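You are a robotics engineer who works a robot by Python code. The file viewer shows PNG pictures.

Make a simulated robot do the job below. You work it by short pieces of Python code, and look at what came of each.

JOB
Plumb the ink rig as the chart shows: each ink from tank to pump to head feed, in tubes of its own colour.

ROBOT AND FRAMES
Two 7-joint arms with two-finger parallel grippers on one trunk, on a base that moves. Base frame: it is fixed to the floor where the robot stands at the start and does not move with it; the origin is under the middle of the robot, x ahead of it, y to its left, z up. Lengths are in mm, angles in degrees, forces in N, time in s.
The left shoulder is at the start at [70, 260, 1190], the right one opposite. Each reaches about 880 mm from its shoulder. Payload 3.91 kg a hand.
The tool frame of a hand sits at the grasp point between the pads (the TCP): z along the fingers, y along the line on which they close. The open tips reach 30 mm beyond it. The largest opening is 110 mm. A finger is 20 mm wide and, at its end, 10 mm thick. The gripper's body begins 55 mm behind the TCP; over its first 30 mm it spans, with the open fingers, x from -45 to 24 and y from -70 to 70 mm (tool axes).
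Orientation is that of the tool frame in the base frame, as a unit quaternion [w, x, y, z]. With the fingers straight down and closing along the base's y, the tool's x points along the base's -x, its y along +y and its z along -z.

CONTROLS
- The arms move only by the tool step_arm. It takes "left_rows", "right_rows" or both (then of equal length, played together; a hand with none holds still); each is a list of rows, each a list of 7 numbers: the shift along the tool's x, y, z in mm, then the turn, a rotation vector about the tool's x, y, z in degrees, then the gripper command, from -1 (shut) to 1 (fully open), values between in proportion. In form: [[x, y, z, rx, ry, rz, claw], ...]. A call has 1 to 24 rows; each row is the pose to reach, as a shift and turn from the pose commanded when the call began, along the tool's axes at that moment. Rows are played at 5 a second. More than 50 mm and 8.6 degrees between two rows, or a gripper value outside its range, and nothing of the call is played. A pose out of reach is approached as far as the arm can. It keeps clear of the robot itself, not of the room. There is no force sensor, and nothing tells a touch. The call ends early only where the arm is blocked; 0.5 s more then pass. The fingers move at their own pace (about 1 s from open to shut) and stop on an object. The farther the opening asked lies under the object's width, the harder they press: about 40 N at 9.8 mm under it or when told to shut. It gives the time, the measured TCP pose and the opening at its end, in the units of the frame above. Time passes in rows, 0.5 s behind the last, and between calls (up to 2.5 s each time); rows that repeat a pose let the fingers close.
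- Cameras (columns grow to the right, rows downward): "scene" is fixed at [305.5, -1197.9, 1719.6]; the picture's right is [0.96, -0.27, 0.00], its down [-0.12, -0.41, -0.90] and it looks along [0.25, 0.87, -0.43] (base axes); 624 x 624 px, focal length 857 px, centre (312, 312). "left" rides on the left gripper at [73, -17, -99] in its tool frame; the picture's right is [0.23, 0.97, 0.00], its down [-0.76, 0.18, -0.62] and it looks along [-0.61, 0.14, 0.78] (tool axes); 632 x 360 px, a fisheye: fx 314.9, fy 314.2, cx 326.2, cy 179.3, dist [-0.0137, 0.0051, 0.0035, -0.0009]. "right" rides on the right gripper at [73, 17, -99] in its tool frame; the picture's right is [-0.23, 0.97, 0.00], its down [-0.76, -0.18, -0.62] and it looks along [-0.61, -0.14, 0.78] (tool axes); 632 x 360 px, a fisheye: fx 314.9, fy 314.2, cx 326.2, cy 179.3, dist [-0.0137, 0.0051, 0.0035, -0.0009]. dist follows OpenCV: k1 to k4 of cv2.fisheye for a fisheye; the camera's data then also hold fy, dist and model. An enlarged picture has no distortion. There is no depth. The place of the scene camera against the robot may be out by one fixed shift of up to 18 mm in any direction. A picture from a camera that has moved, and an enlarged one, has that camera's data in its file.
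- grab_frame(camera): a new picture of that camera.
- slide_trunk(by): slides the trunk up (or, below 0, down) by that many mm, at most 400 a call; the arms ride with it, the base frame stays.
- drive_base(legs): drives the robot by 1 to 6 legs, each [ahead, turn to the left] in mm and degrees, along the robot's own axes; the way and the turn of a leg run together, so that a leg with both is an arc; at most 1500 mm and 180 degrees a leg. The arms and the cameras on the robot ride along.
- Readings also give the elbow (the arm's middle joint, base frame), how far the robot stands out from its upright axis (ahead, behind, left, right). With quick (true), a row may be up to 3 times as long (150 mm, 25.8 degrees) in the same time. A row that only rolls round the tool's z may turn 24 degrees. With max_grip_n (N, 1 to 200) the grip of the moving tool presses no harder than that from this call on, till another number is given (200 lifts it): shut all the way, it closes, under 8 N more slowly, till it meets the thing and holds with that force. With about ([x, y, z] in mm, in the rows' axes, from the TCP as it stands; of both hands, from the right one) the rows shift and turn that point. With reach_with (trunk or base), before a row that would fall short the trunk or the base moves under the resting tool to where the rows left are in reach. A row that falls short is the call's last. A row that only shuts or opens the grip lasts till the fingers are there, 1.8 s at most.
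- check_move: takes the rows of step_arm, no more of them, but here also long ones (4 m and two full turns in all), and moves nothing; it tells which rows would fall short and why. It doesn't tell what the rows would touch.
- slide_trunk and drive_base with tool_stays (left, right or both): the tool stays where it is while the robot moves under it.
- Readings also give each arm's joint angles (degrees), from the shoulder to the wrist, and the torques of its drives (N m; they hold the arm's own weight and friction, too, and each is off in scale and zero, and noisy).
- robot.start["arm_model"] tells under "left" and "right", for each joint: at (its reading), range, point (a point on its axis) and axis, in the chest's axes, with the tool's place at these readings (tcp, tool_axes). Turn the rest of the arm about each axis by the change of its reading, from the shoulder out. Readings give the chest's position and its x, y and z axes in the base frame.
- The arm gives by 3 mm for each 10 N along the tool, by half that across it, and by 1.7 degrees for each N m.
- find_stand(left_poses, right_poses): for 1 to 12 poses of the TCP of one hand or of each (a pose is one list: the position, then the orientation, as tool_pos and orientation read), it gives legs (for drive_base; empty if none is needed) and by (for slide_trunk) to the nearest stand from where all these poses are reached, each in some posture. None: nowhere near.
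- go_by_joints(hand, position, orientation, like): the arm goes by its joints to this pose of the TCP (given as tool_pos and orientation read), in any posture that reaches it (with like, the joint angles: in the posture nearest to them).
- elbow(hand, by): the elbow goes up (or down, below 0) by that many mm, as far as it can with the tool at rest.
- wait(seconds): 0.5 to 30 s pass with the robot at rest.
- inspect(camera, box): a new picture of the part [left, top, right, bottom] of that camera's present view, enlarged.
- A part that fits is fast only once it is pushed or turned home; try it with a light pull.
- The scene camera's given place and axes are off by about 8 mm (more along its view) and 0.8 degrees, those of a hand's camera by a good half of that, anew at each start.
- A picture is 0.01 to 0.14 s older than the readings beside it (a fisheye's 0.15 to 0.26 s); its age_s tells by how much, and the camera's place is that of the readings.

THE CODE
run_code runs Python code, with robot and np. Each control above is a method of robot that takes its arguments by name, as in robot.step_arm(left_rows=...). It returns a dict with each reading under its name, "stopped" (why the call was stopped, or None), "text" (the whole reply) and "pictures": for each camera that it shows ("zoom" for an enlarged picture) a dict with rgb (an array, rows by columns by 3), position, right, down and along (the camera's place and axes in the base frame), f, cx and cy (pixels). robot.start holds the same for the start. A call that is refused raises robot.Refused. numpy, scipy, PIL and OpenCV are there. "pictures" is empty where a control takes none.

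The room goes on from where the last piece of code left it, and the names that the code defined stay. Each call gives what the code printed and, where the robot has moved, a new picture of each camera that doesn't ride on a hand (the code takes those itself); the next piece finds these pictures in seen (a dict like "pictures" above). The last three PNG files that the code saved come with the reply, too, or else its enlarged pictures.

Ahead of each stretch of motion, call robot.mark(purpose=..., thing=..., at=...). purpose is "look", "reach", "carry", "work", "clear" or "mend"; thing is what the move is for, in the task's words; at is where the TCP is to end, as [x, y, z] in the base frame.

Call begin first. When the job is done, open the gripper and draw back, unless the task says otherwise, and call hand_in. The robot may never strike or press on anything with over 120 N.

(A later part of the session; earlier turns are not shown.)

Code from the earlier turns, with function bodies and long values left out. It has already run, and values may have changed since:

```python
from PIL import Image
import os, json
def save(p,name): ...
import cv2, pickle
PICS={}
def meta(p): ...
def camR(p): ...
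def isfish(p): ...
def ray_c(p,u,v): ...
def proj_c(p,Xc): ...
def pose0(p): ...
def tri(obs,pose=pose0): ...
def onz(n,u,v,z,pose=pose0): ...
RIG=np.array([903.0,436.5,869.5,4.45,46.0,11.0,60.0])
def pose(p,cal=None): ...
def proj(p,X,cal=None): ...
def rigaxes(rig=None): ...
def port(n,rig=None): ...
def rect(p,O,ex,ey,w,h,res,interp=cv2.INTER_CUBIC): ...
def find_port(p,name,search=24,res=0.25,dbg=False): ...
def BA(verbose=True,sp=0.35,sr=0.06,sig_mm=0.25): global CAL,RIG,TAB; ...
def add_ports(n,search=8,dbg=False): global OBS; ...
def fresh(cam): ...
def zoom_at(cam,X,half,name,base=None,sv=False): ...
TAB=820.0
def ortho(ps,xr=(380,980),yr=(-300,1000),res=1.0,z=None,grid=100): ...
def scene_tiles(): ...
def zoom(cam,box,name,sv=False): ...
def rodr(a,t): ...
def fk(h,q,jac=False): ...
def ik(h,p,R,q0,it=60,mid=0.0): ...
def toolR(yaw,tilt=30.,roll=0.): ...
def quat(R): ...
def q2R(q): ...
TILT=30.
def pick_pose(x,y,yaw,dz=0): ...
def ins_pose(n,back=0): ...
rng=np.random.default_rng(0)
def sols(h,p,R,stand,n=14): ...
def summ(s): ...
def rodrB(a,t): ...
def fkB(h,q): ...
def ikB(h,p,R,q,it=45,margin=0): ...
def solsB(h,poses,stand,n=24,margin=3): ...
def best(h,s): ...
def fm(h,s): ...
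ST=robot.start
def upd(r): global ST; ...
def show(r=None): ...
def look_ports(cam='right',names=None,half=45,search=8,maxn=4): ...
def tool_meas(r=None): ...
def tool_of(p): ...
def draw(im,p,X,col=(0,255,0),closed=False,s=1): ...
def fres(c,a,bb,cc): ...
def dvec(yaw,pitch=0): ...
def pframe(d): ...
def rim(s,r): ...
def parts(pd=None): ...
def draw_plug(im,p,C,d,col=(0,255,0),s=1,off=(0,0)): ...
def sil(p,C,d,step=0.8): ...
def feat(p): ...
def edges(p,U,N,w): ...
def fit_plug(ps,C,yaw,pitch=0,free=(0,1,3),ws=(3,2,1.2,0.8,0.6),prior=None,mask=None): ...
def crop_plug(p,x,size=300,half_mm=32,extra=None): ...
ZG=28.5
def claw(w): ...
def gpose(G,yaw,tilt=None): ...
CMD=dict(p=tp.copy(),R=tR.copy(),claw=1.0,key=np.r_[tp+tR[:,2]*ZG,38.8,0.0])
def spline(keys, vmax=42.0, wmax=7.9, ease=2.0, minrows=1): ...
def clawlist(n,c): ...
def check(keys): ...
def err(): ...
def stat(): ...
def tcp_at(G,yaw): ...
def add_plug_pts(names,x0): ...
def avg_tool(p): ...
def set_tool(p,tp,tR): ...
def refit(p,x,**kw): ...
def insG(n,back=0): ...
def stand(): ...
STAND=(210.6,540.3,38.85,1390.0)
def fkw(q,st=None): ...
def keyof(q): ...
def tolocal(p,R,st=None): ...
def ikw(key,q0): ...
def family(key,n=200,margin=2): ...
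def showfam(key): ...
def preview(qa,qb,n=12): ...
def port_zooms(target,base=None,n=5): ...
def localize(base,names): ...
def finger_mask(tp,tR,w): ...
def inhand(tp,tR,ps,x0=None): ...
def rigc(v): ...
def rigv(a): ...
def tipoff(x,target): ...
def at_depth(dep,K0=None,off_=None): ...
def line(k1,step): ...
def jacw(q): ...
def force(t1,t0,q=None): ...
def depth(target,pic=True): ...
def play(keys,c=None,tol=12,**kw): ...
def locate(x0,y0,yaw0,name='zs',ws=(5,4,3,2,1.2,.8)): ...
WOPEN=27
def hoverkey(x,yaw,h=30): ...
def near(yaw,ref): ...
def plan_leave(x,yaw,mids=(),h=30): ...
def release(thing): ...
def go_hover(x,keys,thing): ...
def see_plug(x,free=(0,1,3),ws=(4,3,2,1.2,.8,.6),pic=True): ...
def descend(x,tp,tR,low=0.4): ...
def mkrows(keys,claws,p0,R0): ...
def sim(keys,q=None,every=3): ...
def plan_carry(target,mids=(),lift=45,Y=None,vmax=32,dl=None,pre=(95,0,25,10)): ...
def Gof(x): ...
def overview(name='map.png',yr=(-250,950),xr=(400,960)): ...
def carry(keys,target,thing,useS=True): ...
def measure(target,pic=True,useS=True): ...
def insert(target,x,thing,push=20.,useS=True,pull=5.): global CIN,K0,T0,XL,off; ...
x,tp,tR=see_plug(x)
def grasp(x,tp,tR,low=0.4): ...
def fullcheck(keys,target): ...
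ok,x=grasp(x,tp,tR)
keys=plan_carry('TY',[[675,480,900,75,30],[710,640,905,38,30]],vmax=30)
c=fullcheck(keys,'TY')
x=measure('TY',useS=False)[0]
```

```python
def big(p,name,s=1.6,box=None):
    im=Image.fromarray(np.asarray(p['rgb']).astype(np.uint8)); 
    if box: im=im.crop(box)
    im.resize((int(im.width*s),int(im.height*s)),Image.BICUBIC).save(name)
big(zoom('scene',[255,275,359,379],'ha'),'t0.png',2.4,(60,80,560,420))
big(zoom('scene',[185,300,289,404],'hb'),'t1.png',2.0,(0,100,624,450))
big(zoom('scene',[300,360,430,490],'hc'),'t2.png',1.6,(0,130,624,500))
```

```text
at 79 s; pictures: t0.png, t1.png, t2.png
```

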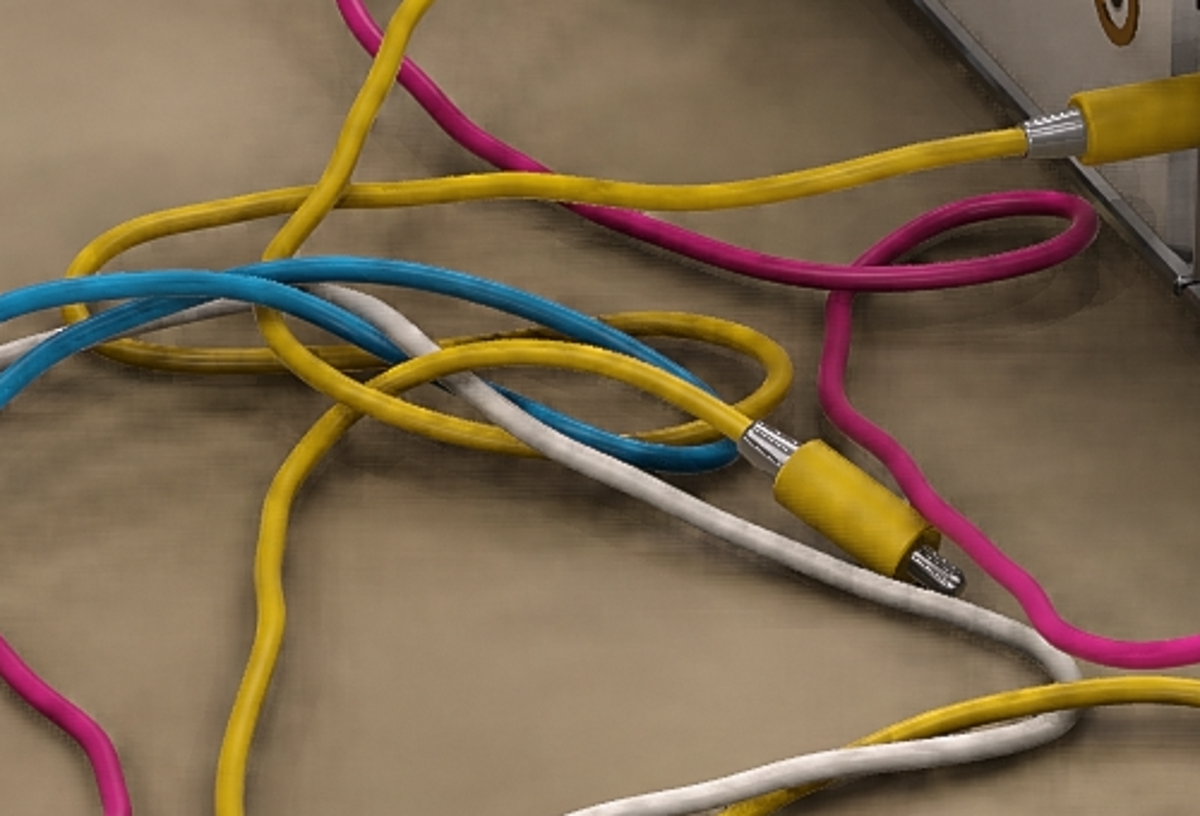

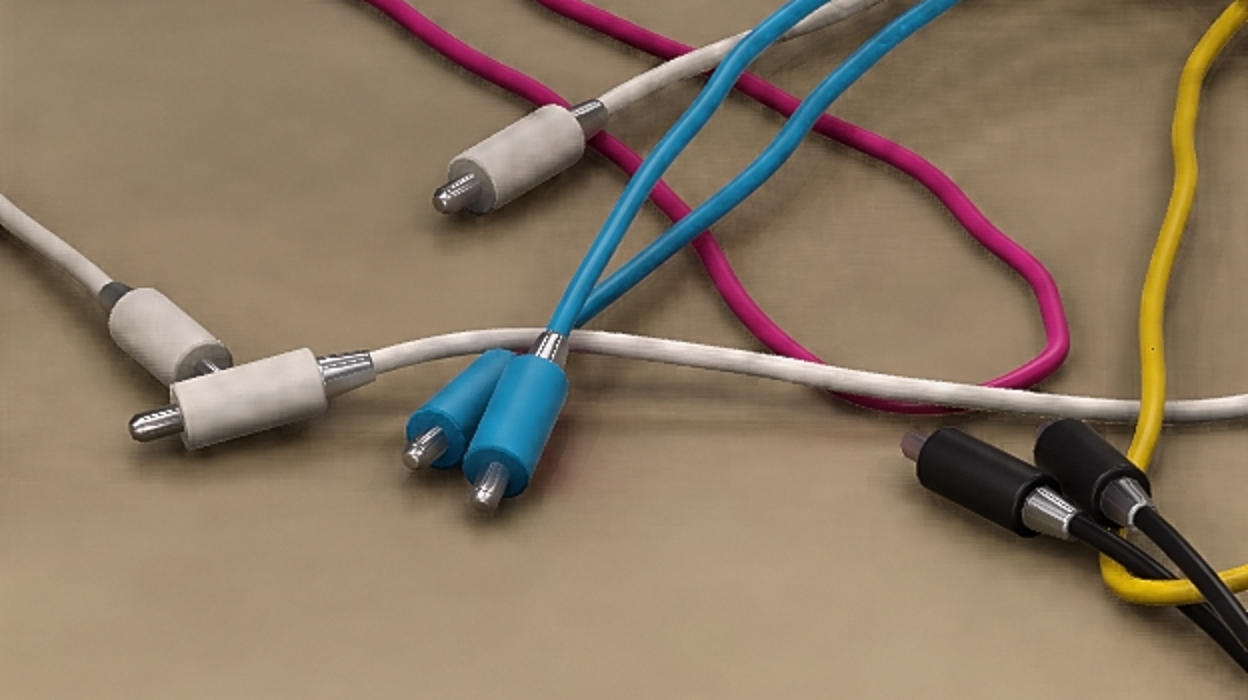

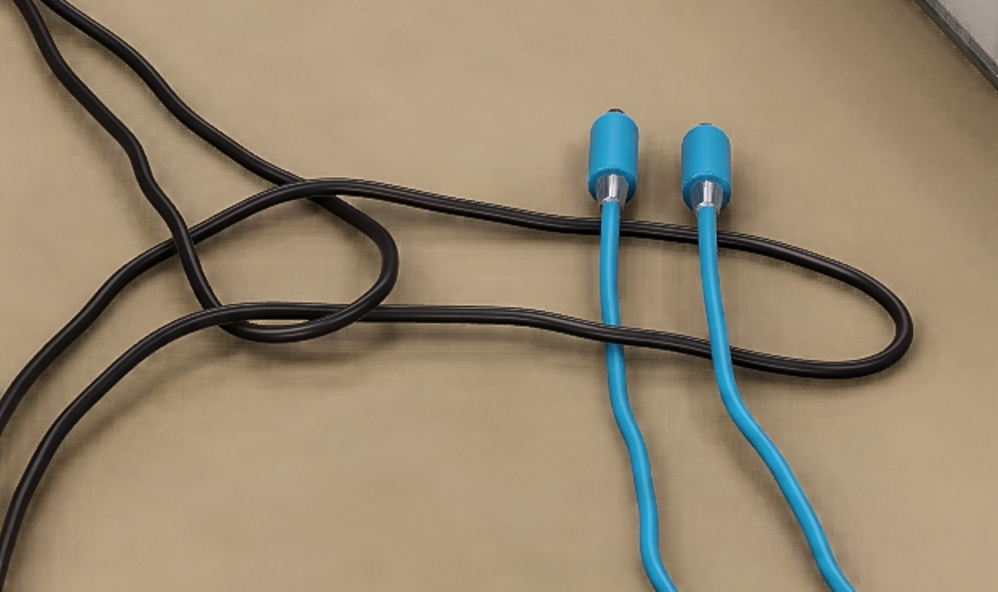

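```python
def restprior(z):
    F=pframe(dvec(z[3],z[4])); L=np.vstack(parts()); return np.array([((z[:3]+L@F.T)[:,2].min()-TAB)/0.3*3])
def fit_scene(p,tipuv,coluv,pitches=(0,-8,-16,-24,8),zs=None):
    out=[]
    for pit in pitches:
        d=dvec(0,pit); zc=TAB-(np.vstack(parts())@pframe(d).T)[:,2].min()
        A=onz(p,*tipuv,zc+22.5*d[2],pose); B=onz(p,*coluv,zc-22.8*d[2],pose); C=(A+B)/2; yaw=np.degrees(np.arctan2(*(A-B)[[1,0]]))
        out.append((abs(np.linalg.norm(A-B)-45.3),C,yaw,pit))
    res=[]
    for _,C,yaw,pit in sorted(out,key=lambda t:t[0])[:3]:
        x,e,k=fit_plug([PICS[p]],C,yaw,pit,free=(0,1,2,3,4),ws=(1.5,1.2,.8,.6),prior=restprior); res.append((e,x,k))
    e,x,k=min(res,key=lambda t:t[0]); return x,e,k
fa=lambda u,v:(u/2.4+60,v/2.4+80); fb=lambda u,v:(u/2,v/2+100); fc=lambda u,v:(u/1.6,v/1.6+130)
LP={}; ims=[]
for n,p,a,b in [('YB1','ha',fa(958,582),fa(748,435)),('WB2','hb',fb(437,205),fb(604,110)),('WB1','hb',fb(130,430),fb(374,363)),('W1a','hb',fb(218,376),fb(108,293)),('CAlo','hb',fb(412,462),fb(535,335)),('CAhi','hb',fb(483,508),fb(558,333)),('KAlo','hb',fb(903,440),fb(1075,525)),('KAhi','hb',fb(1035,425),fb(1142,513)),('CB1','hc',fc(618,110),fc(610,205)),('CB2','hc',fc(706,125),fc(707,210))]:
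    x,e,k=fit_scene(p,a,b); LP[n]=x; print(n,x,round(e,2),k); ims.append(crop_plug(PICS[p],x,240,32))
Image.fromarray(np.vstack([np.hstack(ims[:5]),np.hstack(ims[5:])])).save('t.png')
def onface(n,u,v):
    p=PICS[n];o,R=pose(p);d=R@ray_c(p,u,v);nx=rigaxes()[0];return o+d*((RIG[:3]-o)@nx)/(d@nx)
print('tops',onface('z2',250,210)[2]-TAB,onface('z2',453,403)[2]-TAB,onface('z3',358,365)[2]-TAB)
```

```text
YB1 [805.5 509.  828.1 -65.   -8.4] 0.08 91
WB2 [583.4 519.3 835.2 137.8 -37.4] 0.09 95
WB1 [ 521.5  451.6  827.8 -173.9   -6.6] 0.13 91
W1a [511.5 477.6 826.7 -70.1  -1.2] 0.11 84
CAlo [ 560.6  439.9  826.6 -130.7   -0.9] 0.07 93
CAhi [ 566.3  426.6  829.2 -118.3  -13.8] 0.08 93
KAlo [645.3 390.4 826.4 120.1  -0.1] 0.06 94
KAhi [663.4 386.4 827.8 100.2  -6.6] 0.08 79
CB1 [811.8 136.6 826.8  69.3  -1.7] 0.08 97
CB2 [843.1 152.3 809.   70.3  -3.3] 0.05 99
tops 147.79233665986794 145.41138147250172 108.06620735628849
at 79 s; pictures: t.png
```

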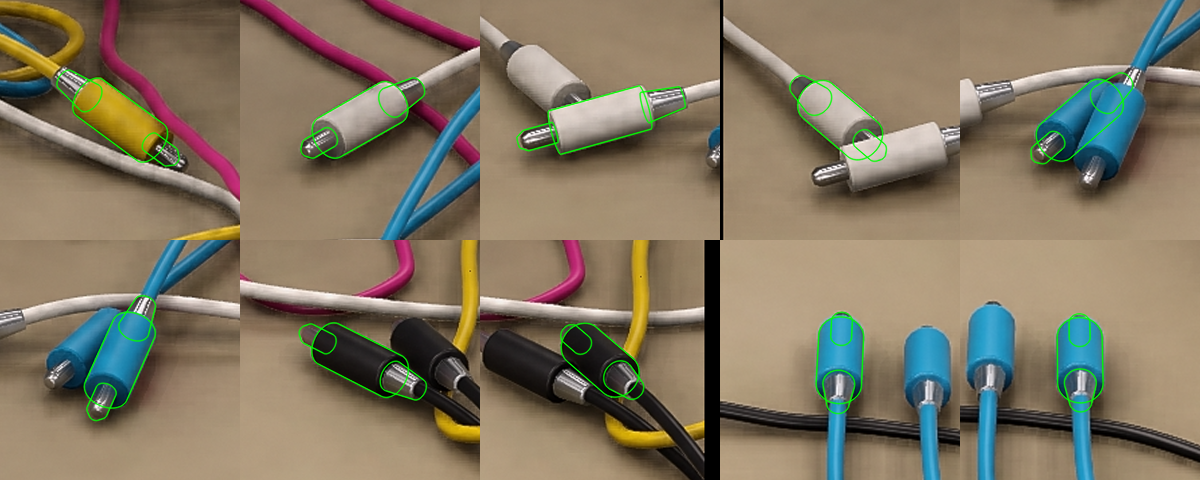

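```python
def showfam2(key,st=None,lo=-147,hi=110,n=300):
    s=solsB('right',[gpose(key[:3],key[3],key[4])],st or STAND,n=n,margin=1)[0]; s=sorted([t for t in s if t[0][0]<120],key=lambda t:t[0][2])
    if not s: print('none'); return s
    J=np.array([t[0] for t in s])
    for i in np.unique(np.abs(J[:,2][None]-np.arange(lo,hi,20)[:,None]).argmin(1)): print('  ',np.round(s[i][0]).astype(int),np.round(s[i][1]).astype(int))
    return s
print('pick'); s1=showfam2(np.r_[805,509,829,-65,18])
print('O1 24'); s2=showfam2(np.r_[insG('O1',24),RIG[3],30],lo=-67)
print('O1 -10'); s3=showfam2(np.r_[insG('O1',-10),RIG[3],30],lo=-67)
```

```text
pick
   [  81   26 -146   87  -48   -9 -102] [ 787  478 1313]
   [  74   33 -127   85  -60  -16 -110] [ 788  435 1282]
   [  65   37 -107   82  -72  -25 -117] [ 779  400 1245]
   [  55   39  -87   80  -81  -34 -123] [ 762  379 1209]
   [  52   38  -83   79  -83  -36 -124] [ 757  375 1201]
   [  21   25  -45   79   83 -111   56] [ 628  364 1068]
   [  12   22  -27   87   46 -104   79] [ 588  347 1047]
   [   8   16   -6   90   -3 -102  110] [ 554  353 1033]
   [  12    9   13   85  -56 -105  144] [ 550  398 1031]
   [  17    4   24   79  -83 -111  161] [ 560  434 1038]
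   [ 37 -22  53  80  80 -32 -21] [ 533  618 1113]
O1 24
   [ 45  51 -69 105 -72 -59 164] [ 751  287 1213]
   [ 32  47 -48 104 -80 -64 157] [ 720  281 1169]
   [ 10  18 -22 104  82 -86 -25] [ 566  353 1038]
   [  1  20  -7 110  12 -86  33] [ 536  308 1034]
   [ 16 -11  16 104  83 -67 -70] [ 493  513 1040]
   [ 23 -21  33 105  73 -60 -80] [ 479  578 1070]
   [ 24 -22  35 105  72 -59 -81] [ 479  583 1073]
   [  89  -17  146  110   12  -39 -129] [ 657  683 1358]
O1 -10
   [ 46  52 -67 100 -66 -56 154] [ 753  285 1218]
   [ 32  47 -43  99 -72 -63 144] [ 719  280 1168]
   [ 24  41 -27  98 -75 -68 135] [ 689  285 1132]
   [ 16  31  -7  98 -76 -77 118] [ 640  307 1084]
   [ 19  -7  15  98  76 -69 -62] [ 518  505 1043]
   [ 25 -17  33  99  70 -60 -75] [ 508  571 1071]
   [ 30 -22  43 100  66 -56 -81] [ 508  603 1092]
at 79 s; pictures: none, as the robot has not moved
```

```python
xY=np.array([805.,507,831,-62,-15])
k0=CMD['key'].copy(); k1=k0.copy(); k1[:3]+=rigv([-22,0,42]); H=np.r_[xY[:3]-dvec(xY[3])*12+[0,0,55],xY[3],20]
keys=spline([k0,k1,[790,610,935,-25,26],H],vmax=36); print(len(keys),check(keys)); sim(keys,every=2)
k2=k0.copy(); k2[:3]+=rigv([-38,-4,62]); qa,ok=ikw(k2,ST['right_joint angles']); qb,ok2=ikw(H,[8,16,-6,90,-3,-102,110]); print(qa,qb,ok,ok2); preview(qa,qb,8)
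```

```text
13 every row is in reach
0 [848.9 732.3 873.    5. ] [ 50  23 -68  72 -63 -63 148] True
2 [819.3 718.9 917.1   2.7] [ 53  23 -67  82 -84 -64 172] False
3 [806.4 688.6 925.9  -4.3] [ 45  27 -58  88 -84 -68 172] False
4 [797.9 659.1 930.9 -11.6] [ 36  29 -47  93 -84 -74 172] False
5 [792.1 631.3 934.  -18.8] [ 27  28 -36  97 -84 -82 172] False
6 [790.  606.8 935.  -26. ] [  14    4    0  104  -51 -115  110] True
8 [790.7 565.1 926.2 -40.4] [  11   15  -12  107  -16 -115  103] True
10 [794.9 530.9 902.8 -54.8] [   9   16   -9  103   -9 -114  108] True
12 [799.4 517.6 886.  -62. ] [   9   16   -7  100   -6 -112  110] True
[ 54.5  23.8 -69.5  83.8 -84.  -61.9 172. ] [   8.9   16.8   -7.7   99.9   -4.2 -112.4  109.3] False True
   [819.8 727.7 922.2   6.6  -0.1   1.6] cam [ 680.3  726.6 1001.5] wrist [ 712.3  710.1 1111.6]
   [810.2 763.4 926.1   3.5   1.7  10.4] cam [ 669.1  757.3 1002.3] wrist [ 697.9  722.2 1108.9]
   [814.2 774.2 934.5  -3.3   2.8  16.5] cam [ 671.4  776.4 1007.8] wrist [ 693.2  727.2 1110.3]
   [826.4 758.9 939.3 -12.9   2.5  19.6] cam [ 685.5  780.5 1013. ] wrist [ 698.4  723.  1112.7]
   [838.5 719.2 935.7 -24.1   0.6  19.2] cam [ 706.9  767.2 1014.2] wrist [ 711.7  707.5 1113.3]
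   [841.5 660.4 923.2 -36.2  -2.5  15.5] cam [ 729.5  736.6 1009.4] wrist [ 729.9  679.4 1110.1]
   [829.2 590.3 904.9 -48.8  -6.2   8.8] cam [747.5 691.  999.6] wrist [ 749.   637.9 1102.5]
   [799.4 517.6 886.  -62.  -10.   -0. ] cam [756.6 634.3 987.5] wrist [ 764.3  583.5 1091.3]
at 79 s; pictures: scene
```

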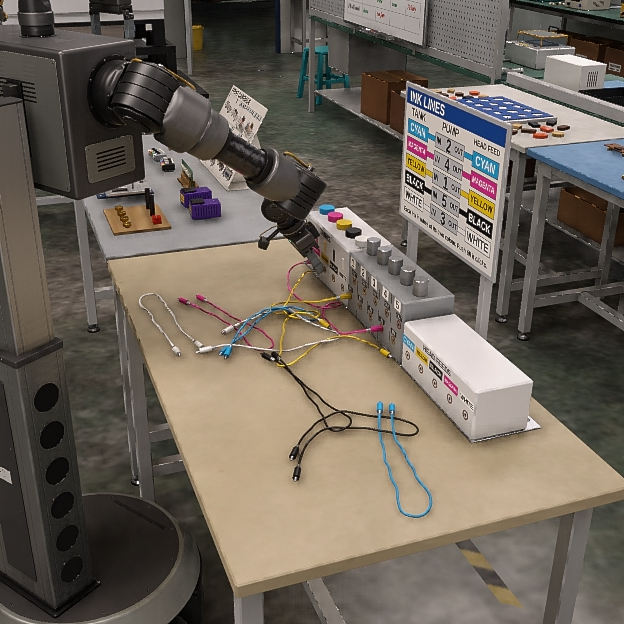

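```python
def boxpts(x0,x1,y,z0,z1): return [[a,b,c] for a in(x0,x1) for b in(-y,0,y) for c in(z0,(z0+z1)/2,z1)]
HAND=np.array(boxpts(-10,10,24,10,30)+boxpts(-11,11,30,-50,10)+boxpts(-45,24,70,-125,-55)+boxpts(-55,55,55,-240,-135)+[[81+a,17+b,-109+c] for a in(-19,19) for b in(-17,17) for c in(-19,19)],float)
def clear(p,R):
    W=p+HAND@R.T; c=(W-RIG[:3])@np.array(rigaxes()).T; h=W[:,2]-TAB
    top=np.where(c[:,1]<-150,112,152); d=np.hypot(np.maximum(-c[:,0],0),np.maximum(h-top,0)); d2=np.hypot(np.maximum(12-c[:,0],0),np.maximum(h-200,0))+np.where(c[:,1]<-150,100,0)
    return round(float(min(d.min(),d2.min())),1),round(float(h[18:].min()),1),round(float(h[:18].min()),1)
def kclear(keys): 
    C=np.array([clear(*gpose(k[:3],k[3],k[4])) for k in keys]); return C
def jclear(qa,qb,n=15): return np.array([clear(*fkw(np.array(qa)*(1-t)+np.array(qb)*t)[:2]) for t in np.linspace(0,1,n)])
S0_=STAND; STAND=(210.6,540.3,38.85,1430.)
k1=k0.copy(); k1[2]+=40; keys=spline([k1,[*(k1[:3]+rigv([-30,-15,15])),3,30],[790,610,935,-25,26],H],vmax=36); sim(keys,every=1); print(kclear(keys).T)
qb,ok2=ikw(H,[8,16,-6,90,-3,-102,110]); qa,ok=ikw(np.r_[k1[:3]+rigv([-30,0,12]),5,30],ST['right_joint angles']); print(qa,ok,qb,ok2); print(jclear(qa,qb).T)
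STAND=S0_
```

```text
0 [845.5 729.1 909.2   4.8] [ 50  23 -68  73 -62 -64 149] True
1 [825.5 716.7 919.7   3.3] [ 47  23 -63  78 -73 -69 158] True
2 [808.5 686.9 927.3  -2.7] [ 44  24 -59  82 -84 -71 172] False
3 [798.5 658.8 931.5 -10.1] [ 37  25 -49  87 -84 -76 172] False
4 [792.5 633.6 934.  -17.5] [ 29  25 -38  90 -84 -83 172] False
5 [790.  610.1 935.  -25. ] [  16   -1    9   93  -83 -115  133] True
6 [790.1 588.3 932.7 -32.4] [  15    0   11   95  -75 -115  132] True
7 [790.6 567.7 926.2 -39.8] [  14    1   12   95  -70 -115  133] True
8 [792.  548.9 915.9 -47.2] [  13    2   14   94  -68 -115  136] True
9 [794.8 532.1 902.4 -54.6] [  13    3   15   92  -65 -113  141] True
10 [798.  521.  890.3 -60.2] [  13    5   16   89  -64 -111  144] True
11 [799.4 517.6 886.  -62. ] [  13    5   16   88  -63 -110  146] True
[[ 15.7  35.9  53.1  62.6  68.2  65.2  58.   51.2  44.9  35.9  24.6  21.1]
 [ 99.4 109.8 117.6 122.2 125.1 126.4 124.5 118.3 108.4  95.2  83.5  79.2]
 [ 82.5  93.  100.7 105.1 107.7 108.9 106.8 100.4  90.3  76.9  65.1  60.8]]
[ 47.7  21.9 -64.4  76.5 -70.1 -67.6 154.8] True [   8.2   17.    -9.8   93.7   -3.8 -105.5  111.3] True
[[ 38.5  40.2  40.   38.   34.9  31.1  27.4  24.3  22.5  22.4  19.2  18.1  19.7  20.7  21.1]
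 [107.6 106.1 105.7 105.8 106.1 106.  105.4 104.  101.8  98.8  95.2  91.2  87.   82.9  79.2]
 [ 90.8  89.7  89.8  90.2  90.7  90.8  90.1  88.6  86.1  82.8  78.8  74.3  69.6  65.   60.8]]
at 79 s; pictures: none, as the robot has not moved
```

```python
def setkey(k):
    p,R=gpose(k[:3],k[3],k[4]); CMD.update(p=p,R=R,key=np.array(k,float))
def joints(k,like):
    p,R=gpose(k[:3],k[3],k[4]); r=upd(robot.go_by_joints(hand='right',position=[float(v) for v in p],orientation=quat(R),like=[float(v) for v in like])); setkey(k); stat(); return r
def trunk(by):
    global STAND
    upd(robot.slide_trunk(by=by)); k=CMD['key'].copy(); k[2]+=by; setkey(k); STAND=(*STAND[:3],STAND[3]+by)
def back_off(thing,d=(-26,0,32)):
    k=CMD['key'].copy(); k1=k.copy(); k1[:3]+=rigv(d); km=k.copy(); km[:3]+=rigv(d)*[0.3,0.3,0.45]
    robot.mark(purpose='clear',thing=thing,at=tcp_at(k1[:3],k1[3])); play([k,km,k1],claw(WOPEN))
back_off('yellow tube in yellow tank'); stat()
robot.mark(purpose='reach',thing='second yellow tube, first plug',at=tcp_at(xY[:3],xY[3]))
trunk(38); stat()
qa=ST['right_joint angles']; qb,ok2=ikw(H,[8,16,-6,90,-3,-102,110]); C=jclear(qa,qb); print(C.min(0),qb)
if C[:,0].min()>14:
    joints(H,qb)
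    b=fresh('right'); save(b,'a.png'); p=zoom_at('right',xY[:3],70,'hand',b,True); big(zoom_at('scene',[830,440,830],52,'side'),'t.png',1.4)
```

```text
t 80.5 q [45.8, 20.7, -55.8, 77.8, -77.9, -71.6, 155.3] elbow [707.9, 465.8, 1149.4] w 26.9 err [-1.1, 0.7, 0.1] [0.02, 0.06, 0.22]
t 81.6 q [45.8, 20.4, -55.2, 77.6, -78.5, -72.0, 155.3] elbow [709.4, 467.5, 1185.0] w 26.9 err [-0.5, 0.1, -0.8] [-0.2, 0.05, 0.16]
[16.4 79.2 60.8] [   8.3   17.    -9.7   94.    -3.8 -105.8  111.2]
t 83.9 q [8.2, 16.6, -9.0, 94.2, -4.8, -106.0, 111.7] elbow [555.2, 353.4, 1072.1] w 26.9 err [0.2, 0.4, -0.3] [0.18, 0.13, -0.19]
at 84 s; pictures: scene, a.png, hand.png, t.png
```

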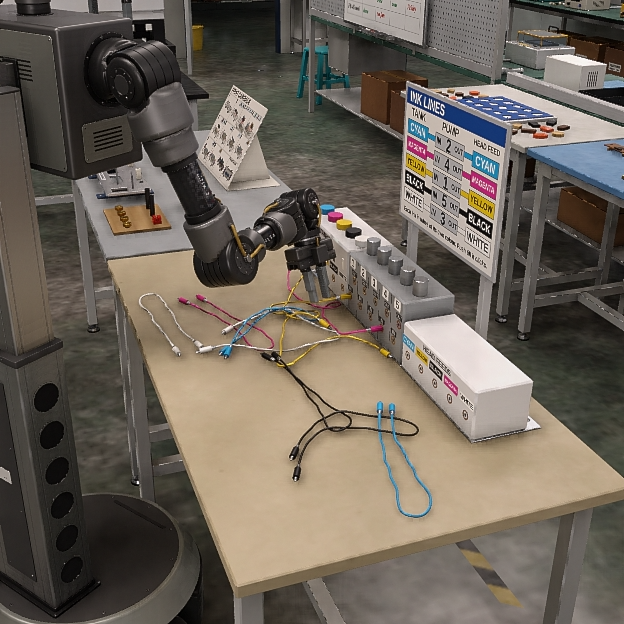

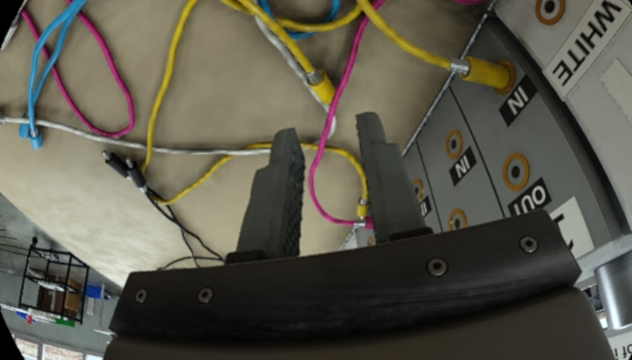

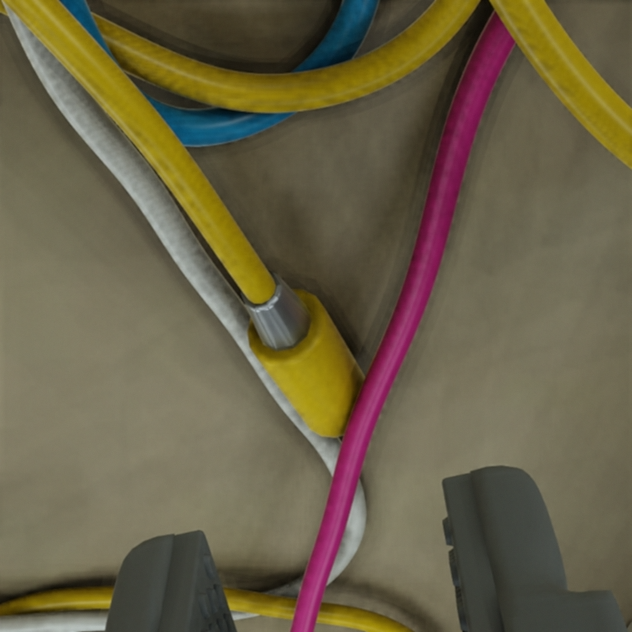

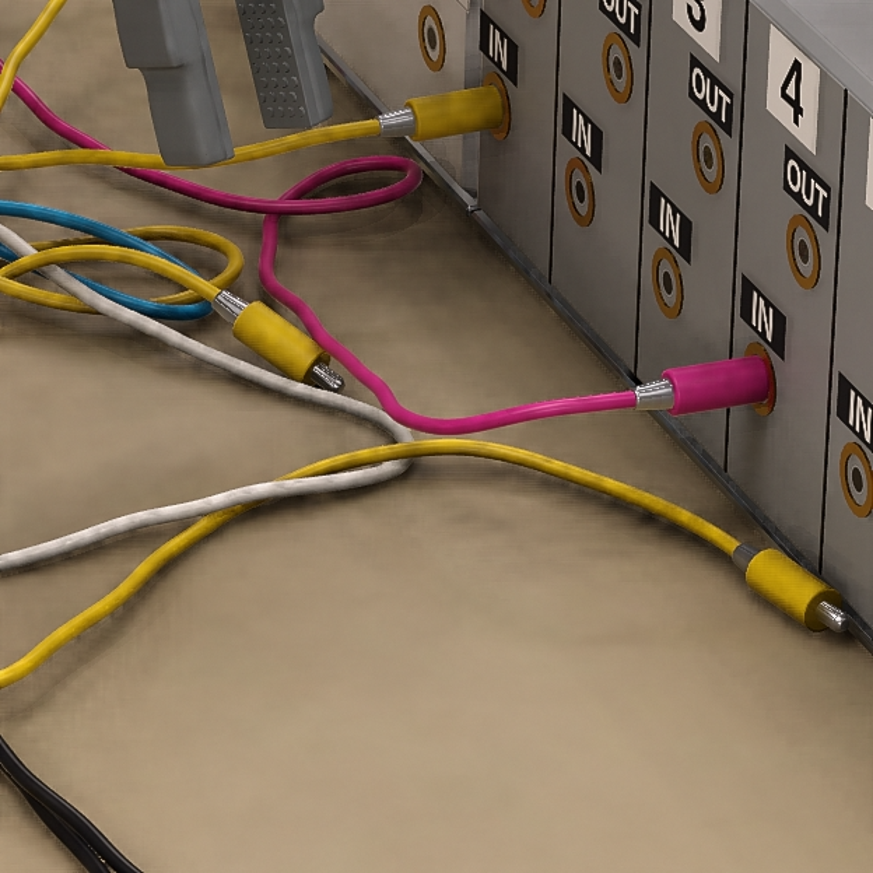

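```python
import scipy.ndimage as ndi
def cmask(p,c):
    im=cv2.GaussianBlur(np.asarray(p['rgb']).astype(np.uint8),(0,0),1.0); hsv=cv2.cvtColor(im,cv2.COLOR_RGB2HSV).astype(float); h,s,v=hsv[...,0]*2,hsv[...,1]/255,hsv[...,2]; vm=np.median(v)
    if c=='M': return ((h>305)&(h<350)&(s>0.4))
    if c=='Y': return ((h>38)&(h<62)&(s>0.6))
    if c=='C': return ((h>180)&(h<215)&(s>0.4))
    if c=='W': return (s<0.14)&(v>vm*(0.98 if p['cam']=='right' else 1.12))
    if c=='K': return (v<0.5*vm)&(s<0.45)
COL={'M':(220,30,140),'Y':(230,200,0),'C':(0,170,230),'W':(255,255,255),'K':(0,0,0)}
def carve(ps,C,yaw,rng_=(45,40,45),cols='MYCW',res=0.7):
    d=dvec(yaw); F=pframe(d); a=np.arange(-rng_[0],rng_[0],res); b=np.arange(-rng_[1],rng_[1],res); h=np.arange(0,rng_[2],res)
    A,B,Hh=np.meshgrid(a,b,h,indexing='ij'); X=np.array([C[0],C[1],TAB])+A[...,None]*F[:,0]+B[...,None]*F[:,1]+Hh[...,None]*F[:,2]; out={}
    uv=[np.round(proj(p,X)-0.5).astype(int) for p in ps]
    for c in cols:
        m=np.ones(A.shape,bool)
        for p,u in zip(ps,uv):
            M=cmask(p,c); Hh_,W_=M.shape; ok=(u[...,0]>=0)&(u[...,0]<W_)&(u[...,1]>=0)&(u[...,1]<Hh_); m&=ok&M[u[...,1].clip(0,Hh_-1),u[...,0].clip(0,W_-1)]
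        m=ndi.binary_opening(m,iterations=1); out[c]=np.stack([A[m],B[m],Hh[m]],1)
    return out
def plot_carve(out,rng_=(45,40,45),s=6,extra=None):
    top=np.full((2*rng_[1]*s,2*rng_[0]*s,3),(150,135,105),np.uint8); side=np.full((rng_[2]*s,2*rng_[0]*s,3),(150,135,105),np.uint8)
    allp=sorted([(q[2],q[0],q[1],c) for c,Q in out.items() for q in Q])
    for h,a,b,c in allp:
        cv2.circle(top,(int((a+rng_[0])*s),int((rng_[1]-b)*s)),3,COL[c],-1)
    for h,a,b,c in sorted(allp,key=lambda t:-t[2]):
        if abs(b)<25: cv2.circle(side,(int((a+rng_[0])*s),int((rng_[2]-h)*s)),3,COL[c],-1)
    for g in range(-40,41,10):
        cv2.line(top,((g+rng_[0])*s,0),((g+rng_[0])*s,9999),(90,90,90),1); cv2.line(side,((g+rng_[0])*s,0),((g+rng_[0])*s,9999),(90,90,90),1); cv2.line(top,(0,(rng_[1]-g)*s),(9999,(rng_[1]-g)*s),(90,90,90),1); cv2.line(side,(0,(rng_[2]-g)*s),(9999,(rng_[2]-g)*s),(90,90,90),1)
        cv2.putText(top,str(g),((g+rng_[0])*s+2,12),0,0.4,(255,0,0),1); cv2.putText(top,str(g),(2,(rng_[1]-g)*s-2),0,0.4,(255,0,0),1); cv2.putText(side,str(g),(2,(rng_[2]-g)*s-2),0,0.4,(255,0,0),1)
    return np.vstack([top,side])
def stereo_pics(C,half=70):
    base,names=port_zooms('I3',n=3); tp,tR,dx,ks,mx=localize(base,names); p=zoom_at('right',C,half,'hand',base); set_tool(p,tp,tR); zs=zoom_at('scene',C,52,'side'); print('ports',ks,round(mx,1),dx[:3]); return p,zs,tp,tR,base
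p,zs,tp,tR,base=stereo_pics(xY[:3])
res=[fit_plug([p,zs],[805,509-dy,829+dz],-62,-15,free=(0,1,2,3,4),ws=(3,2,1.5,1,.7,.5)) for dy,dz in [(0,0),(3,2)]]; x,e,k=min(res,key=lambda t:t[1]); print(x,e,k)
o=carve([p,zs],x[:3],x[3]); im=plot_carve(o)
Image.fromarray(np.hstack([im,np.vstack([crop_plug(p,x,375),crop_plug(zs,x,375)])])).save('t.png')
```

```text
ports ['I2', 'I3', 'O2'] 7.6 [ 0.5 -0.4 -0.4]
[804.9 503.5 830.3 -54.2 -18. ] 0.09222166199611216 163
at 84 s; pictures: t.png
```

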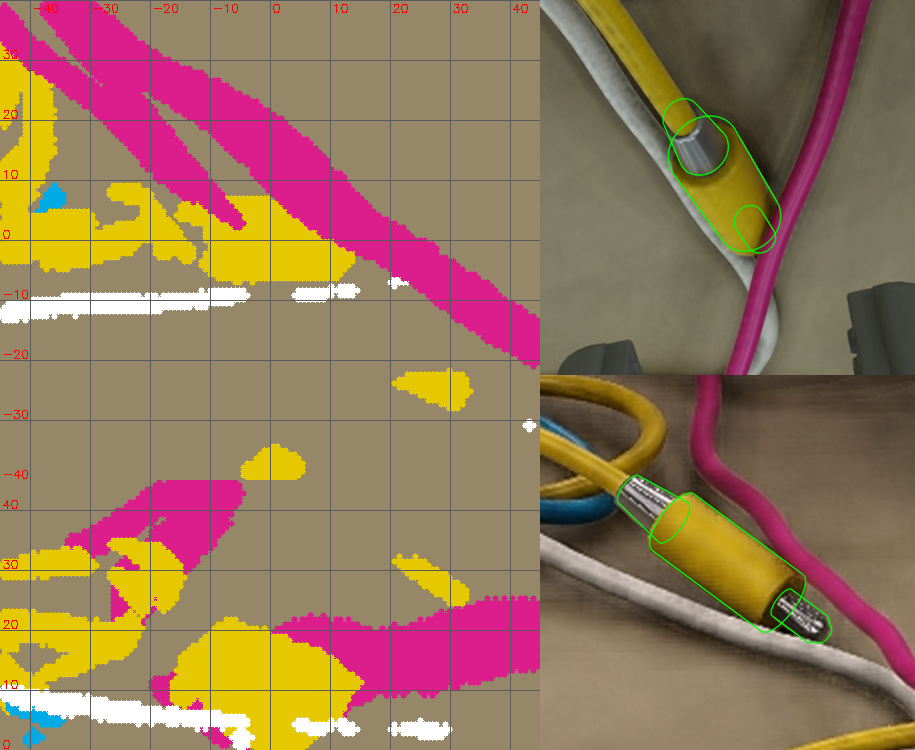

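```python
def see3(x,pic=True,half=50,ws=(2.5,1.8,1.2,.8,.6),prior_w=0.3,useS=True):
    p,zs,tp,tR,base=stereo_pics(x[:3],half); x0=np.array(x,float)
    xx,e,k=fit_plug([p,zs] if useS else [p],x[:3],x[3],x[4],free=(0,1,2,3,4),ws=ws,mask=finger_mask(tp,tR,ST['right_width']),prior=lambda z:prior_w*np.array([(z[2]-x0[2])/0.7,(z[4]-x0[4])/2]))
    with np.printoptions(precision=2): print('plug',xx,round(e,2),k,'in tool',(xx[:3]-tp)@tR,'tool-cmd',tp-CMD['p'])
    if pic: Image.fromarray(np.hstack([crop_plug(p,xx,450,30),crop_plug(zs,xx,450,45)])).save('t.png')
    return xx,tp,tR
def gkey(x,tp,tR,back=0,up=0):
    G=x[:3]-dvec(x[3],x[4])*(2.0+back)+[0,0,up]-((tp+tR[:,2]*ZG)-CMD['key'][:3]); return np.r_[G,near(x[3],CMD['key'][3]),30+x[4]]
xY=x.copy(); k1=gkey(x,tp,tR,14,7)
keys=spline([CMD['key'],k1+[0,0,14,0,0],k1],vmax=18,wmax=5); print(check(keys),kclear(keys).min(0))
play(keys,claw(20)); stat()
x,tp,tR=see3(xY)
```

```text
every row is in reach [20.2 38.5 19.1]
t 85.4 q [4.7, 11.7, 0.6, 90.0, -6.8, -95.4, 98.1] elbow [526.0, 359.9, 1061.0] w 20.0 err [-1.5, 0.3, -1.5] [-0.15, -0.0, -0.03]
ports ['TW'] 0.3 [0.3 1.6 0.8]
plug [804.91 503.4  830.36 -53.57 -18.57] 0.1 183 in tool [-14.81   0.64  43.59] tool-cmd [-0.89  1.69 -1.1 ]
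at 85 s; pictures: scene, t.png
```

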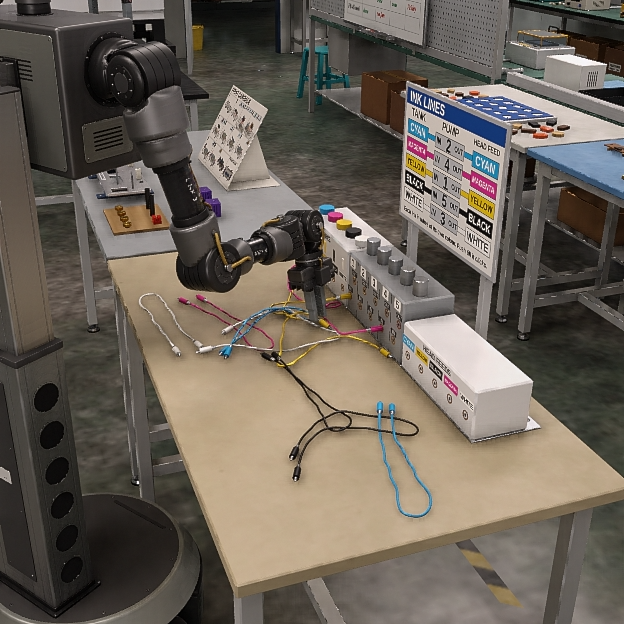

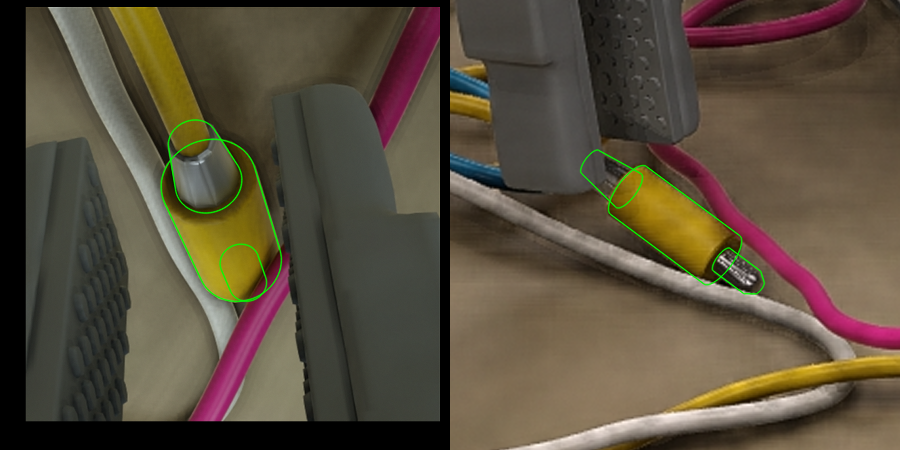

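```python
kf=gkey(x,tp,tR,0,-1.3); dh=dvec(x[3]); ka=kf.copy(); ka[:3]+=-dh*13+[0,0,3]; kb=kf.copy(); kb[:3]+=-dh*9; kc=kf.copy(); kc[:3]+=-dh*4
play([ka,kb,kc,kf]); stat()
x,tp,tR=see3(x)
```

```text
t 86.7 q [4.8, 11.6, 3.6, 87.3, -7.5, -92.5, 95.3] elbow [526.4, 360.1, 1059.6] w 20.0 err [0.0, 1.2, -1.1] [-0.02, 0.0, 0.08]
ports [] 0 [0. 0. 0.]
plug [806.03 504.36 828.01 -54.78 -14.59] 0.11 114 in tool [-0.62  1.15 30.52] tool-cmd [-0.15  1.22 -0.92]
at 87 s; pictures: scene, t.png
```

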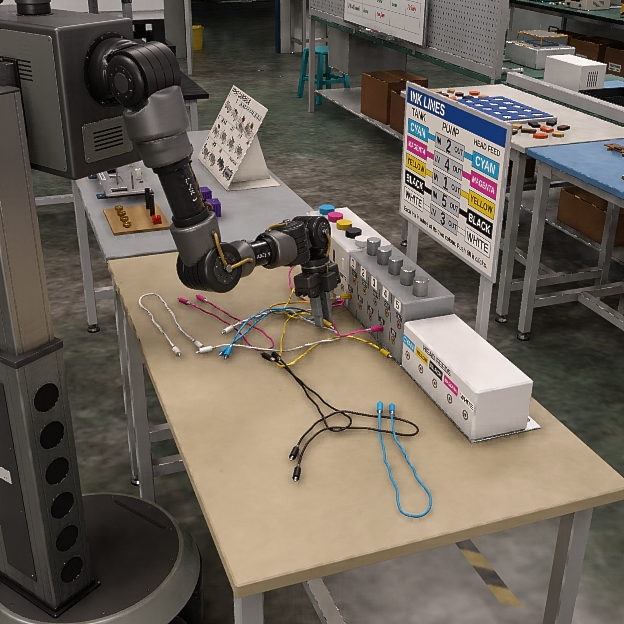

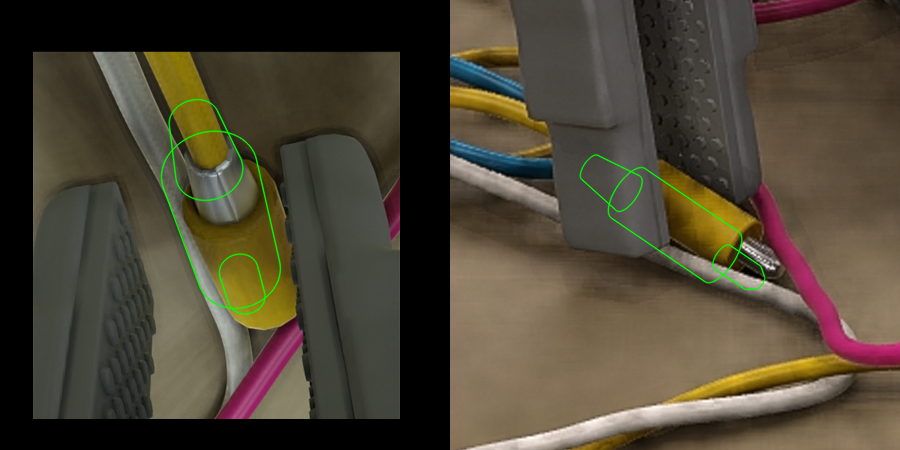

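```python
def score(ps,x,mask=None):
    tot=0;n=0
    for p in ps:
        S,N,U,ppm=sil(p,x[:3],dvec(x[3],x[4])); t,ok=edges(p,U,N,max(1.0*ppm,1.5)); m=mask(p,S,U,x) if mask else np.ones(len(S),bool)
        tot+=np.mean(np.where(ok,np.minimum(np.abs(t)/ppm,0.6),0.6)[m]); n+=1
    return tot/n
def multi(ps,x,tp,tR,n=14,sd=(2.5,2.5,1.5,3,3),mask=True):
    m=finger_mask(tp,tR,ST['right_width']) if mask else None; res=[]
    for i in range(n):
        x0=x+(rng.normal(size=5)*sd if i else 0)
        try: xx,e,k=fit_plug(ps,x0[:3],x0[3],x0[4],free=(0,1,2,3,4),ws=(2.5,1.8,1.2,.8,.6),mask=m,prior=lambda z:0.1*np.array([(z[2]-x[2])/1,(z[4]-x[4])/3]))
        except Exception as ex: continue
        res.append((score(ps,xx,m),xx))
    res.sort(key=lambda t:t[0])
    for s_,xx in res[:3]: print(round(s_,3),xx,'in tool',(xx[:3]-tp)@tR)
    xx=res[0][1]; Image.fromarray(np.hstack([crop_plug(p,xx,450,30 if p['cam']=='right' else 45) for p in ps])).save('t.png'); return xx
x=multi([PICS['hand'],PICS['side']],xY+[3,0,0,0,0],tp,tR)
```

```text
0.17 [809.8 503.4 830.5 -51.5 -16.7] in tool [-4.   3.6 28.7]
0.171 [809.7 503.5 830.5 -51.6 -17. ] in tool [-3.9  3.6 28.6]
0.173 [809.7 503.5 830.5 -51.6 -17. ] in tool [-3.9  3.6 28.6]
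at 87 s; pictures: t.png
```

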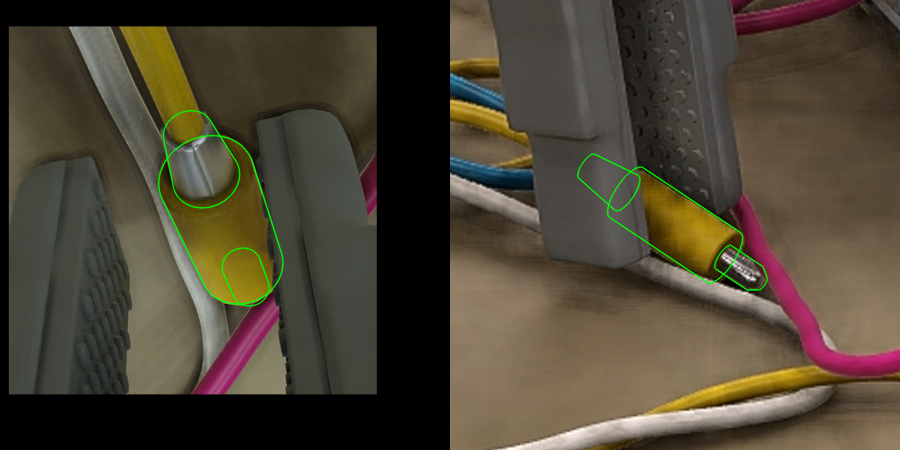

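```python
k=CMD['key'].copy(); k[:3]+=CMD['R'][:,1]*2.0+dvec(k[3])*0.8
play([k,k],[claw(18),-1.0]); stat()
p=zoom_at('right',x[:3],50,'hand',sv=True)
k0=CMD['key'].copy(); dh=dvec(k0[3]); Y=RIG[3]
keys=spline([k0,[*(k0[:3]-dh*12+[0,0,16]),k0[3]+2,k0[4]+4],[795,528,885,-28,24],[*(insG('O1',62)+[0,-2,-2]),Y-5,30],[*insG('O1',45),Y,30],[*insG('O1',24),Y,30]],vmax=20,wmax=7); print(len(keys),fullcheck(keys,'O1'),kclear(keys).min(0)); sim(np.vstack([keys,[*insG('O1',-12),RIG[3],30]]),every=2)
```

```text
t 88.2 q [5.2, 11.6, 3.6, 86.8, -7.5, -92.3, 95.2] elbow [526.4, 358.6, 1059.8] w 11.1 err [-0.7, 0.3, -1.0] [-0.18, -0.06, 0.02]
13 every row is in reach [11.8 29.7 10.4]
0 [804.9 506.1 834.4 -53.3] [  5  12   2  88  -7 -93  96] True
2 [797.2 519.5 860.7 -46.3] [  5  17  -9  94  -8 -97 100] True
4 [795.2 526.1 879.  -33.2] [  4  21 -14  99 -12 -96  98] True
6 [796.4 530.2 894.  -19.9] [  3  25 -17 104 -16 -93  94] True
8 [804.4 532.8 906.1  -6.5] [  1  29 -18 108 -20 -87  89] True
10 [829.6 538.6 912.3   5. ] [  1  28 -10 106 -28 -80  78] True
12 [849.1 540.2 912.3   5. ] [  3  27  -8 103 -29 -78  76] True
13 [885.  543.4 912.3   5. ] [  7  27  -6  97 -30 -76  74] True
at 88 s; pictures: scene, hand.png
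```

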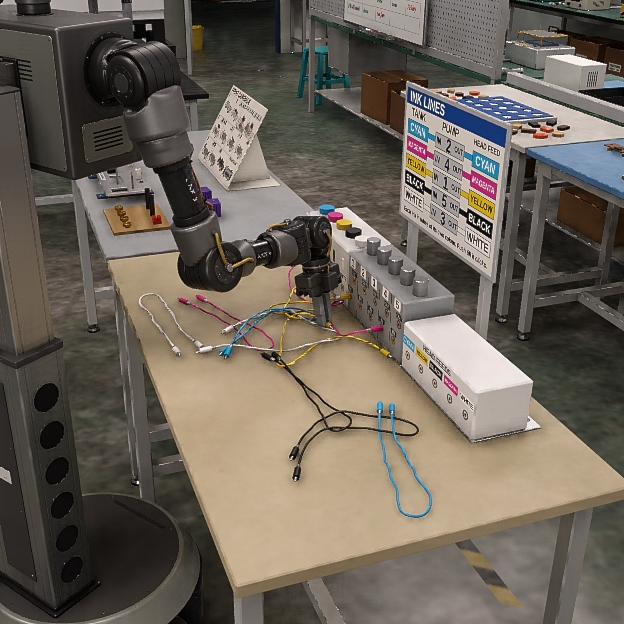

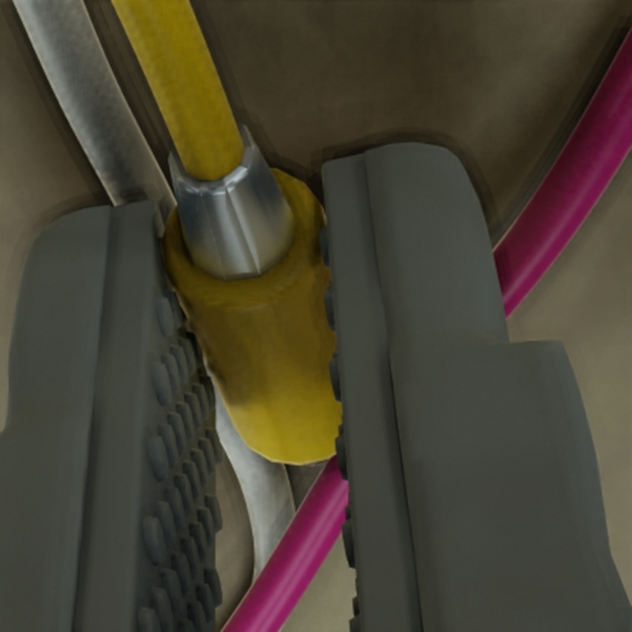

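```python
CEXP=np.array([-3.3,0,28.5]); PEXP=1.5
def inhand(tp,tR,ps,x0=None):
    d0=tR@np.array([-np.cos(np.radians(TILT)),0,np.sin(np.radians(TILT))]); C0=tp+tR@(CEXP*[1,0,1]+[0,-0.25,0])
    yaw=np.degrees(np.arctan2(d0[1],d0[0])); pit=np.degrees(np.arcsin(d0[2]))+PEXP
    def prior(z):
        c=(z[:3]-C0)@tR; d=dvec(z[3],z[4])@tR
        return np.array([c[1]/0.2,np.degrees(d[1])/0.5,c[0]/2.5,c[2]/1.5,(z[4]-pit)/5])*0.4
    m=finger_mask(tp,tR,ST['right_width']); res=[]
    starts=[np.r_[C0,yaw,pit] if x0 is None else x0]
    if x0 is None: starts+=[np.r_[C0+[0,0,dz],yaw,pit+dp] for dz,dp in [(1.2,0),(-1.2,0),(0,5),(0,-5)]]
    for x in starts:
        xx,e,k=fit_plug(ps,x[:3],x[3],x[4],free=(0,1,2,3,4),ws=(1.8,1.3,1.0,0.7,0.5) if x0 is None else (1.0,0.8,0.6,0.5),prior=prior,mask=m)
        res.append((score(ps,xx,m)+0.03*np.sum(prior(xx)**2),xx,e,k))
    s_,xx,e,k=min(res,key=lambda t:t[0]); return xx,e,k
x=carry(keys,'O1','second yellow tube to pump 1 OUT')
big(zoom_at('scene',[780,520,850],60,'heap'),'t0.png',1.3)
```

```text
t 91.3 q [2.3, 26.2, -7.9, 103.5, -27.0, -79.0, 74.3] elbow [566.2, 284.1, 1086.0] w 11.1 err [-1.1, 0.6, -0.3] [0.11, 0.07, -0.11]
ports ['I2', 'I3', 'O2', 'O3', 'TW'] max 0.5 corr [-0.5   1.07  0.37  0.07  0.    0.02] tool-cmd [-2.05  2.21  0.51]
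hand C in tool [-2.78 -0.24 28.57] yaw -0.08 pitch 3.57 tip-port [-14.96   2.17   3.23] 0.02 20
both C in tool [-3.37 -0.23 29.27] yaw -0.14 pitch 4.01 tip-port [-14.11   2.17   3.09] 0.08 52
at 91 s; pictures: scene, t.png, t0.png
```

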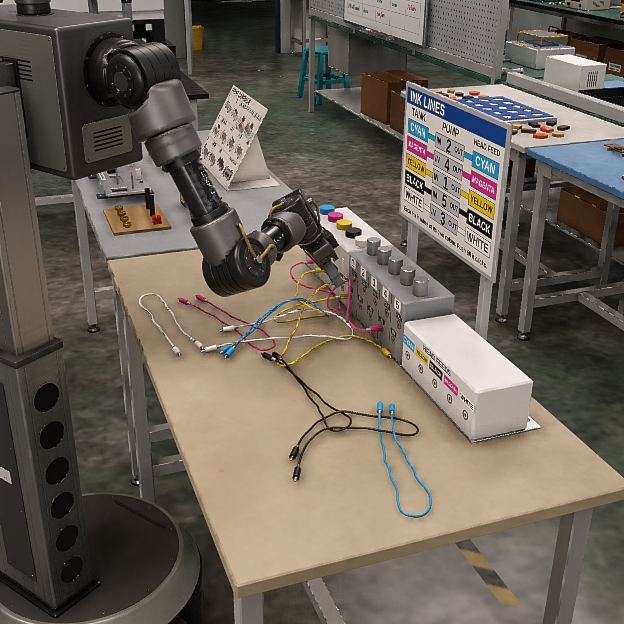

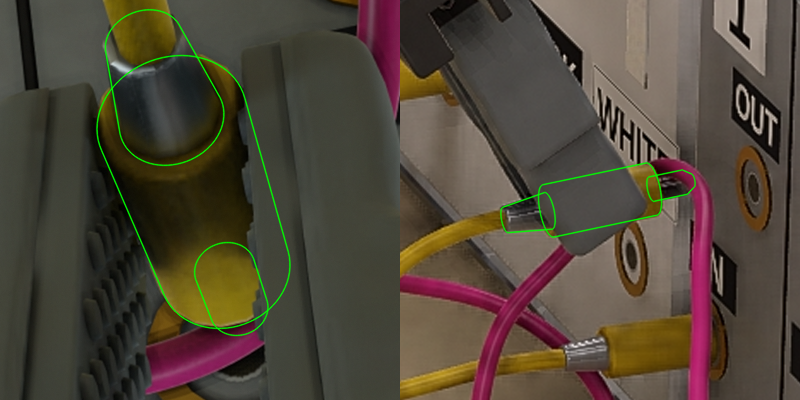

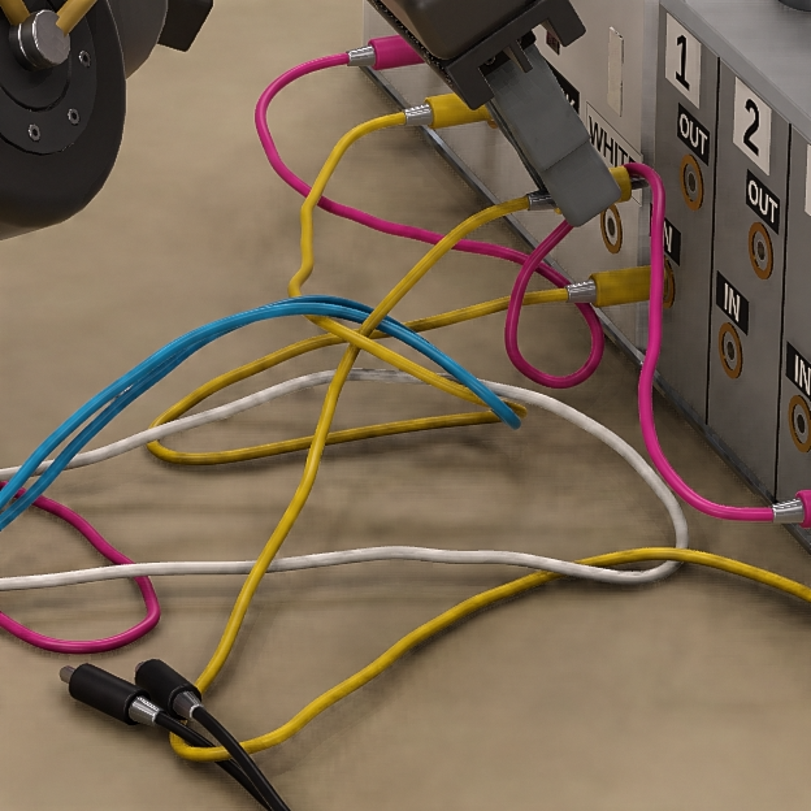

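```python
k0=CMD['key'].copy(); k1=np.r_[k0[:3]+rigv([-52,-8,-32]),k0[3]-5,0]
keys=spline([k0,k1],vmax=16,wmax=6.5); print(len(keys),check(keys),kclear(keys).min(0)); sim(keys,every=3)
robot.mark(purpose='mend',thing='shed magenta tube from the yellow plug',at=[float(v) for v in gpose(k1[:3],k1[3],k1[4])[0]])
play(keys); stat()
big(zoom_at('scene',[810,520,860],52,'heap'),'t0.png',1.3); save(fresh('right'),'a.png')
```

```text
7 every row is in reach [31.  78.4 58.4]
0 [846.6 539.6 910.7   4.8] [  2  24  -4 103 -30 -80  73] True
3 [818.5 532.7 893.1   2. ] [  8   2  25  97 -45 -95  56] True
6 [798.  527.7 880.3   0. ] [  14   -3   35   91  -44 -105   48] True
t 93.2 q [14.0, -3.4, 35.9, 91.3, -46.7, -105.4, 49.8] elbow [518.4, 458.0, 1070.3] w 11.1 err [-0.9, -0.3, 0.1] [-0.34, -0.0, 0.11]
at 93 s; pictures: scene, t0.png, a.png
```

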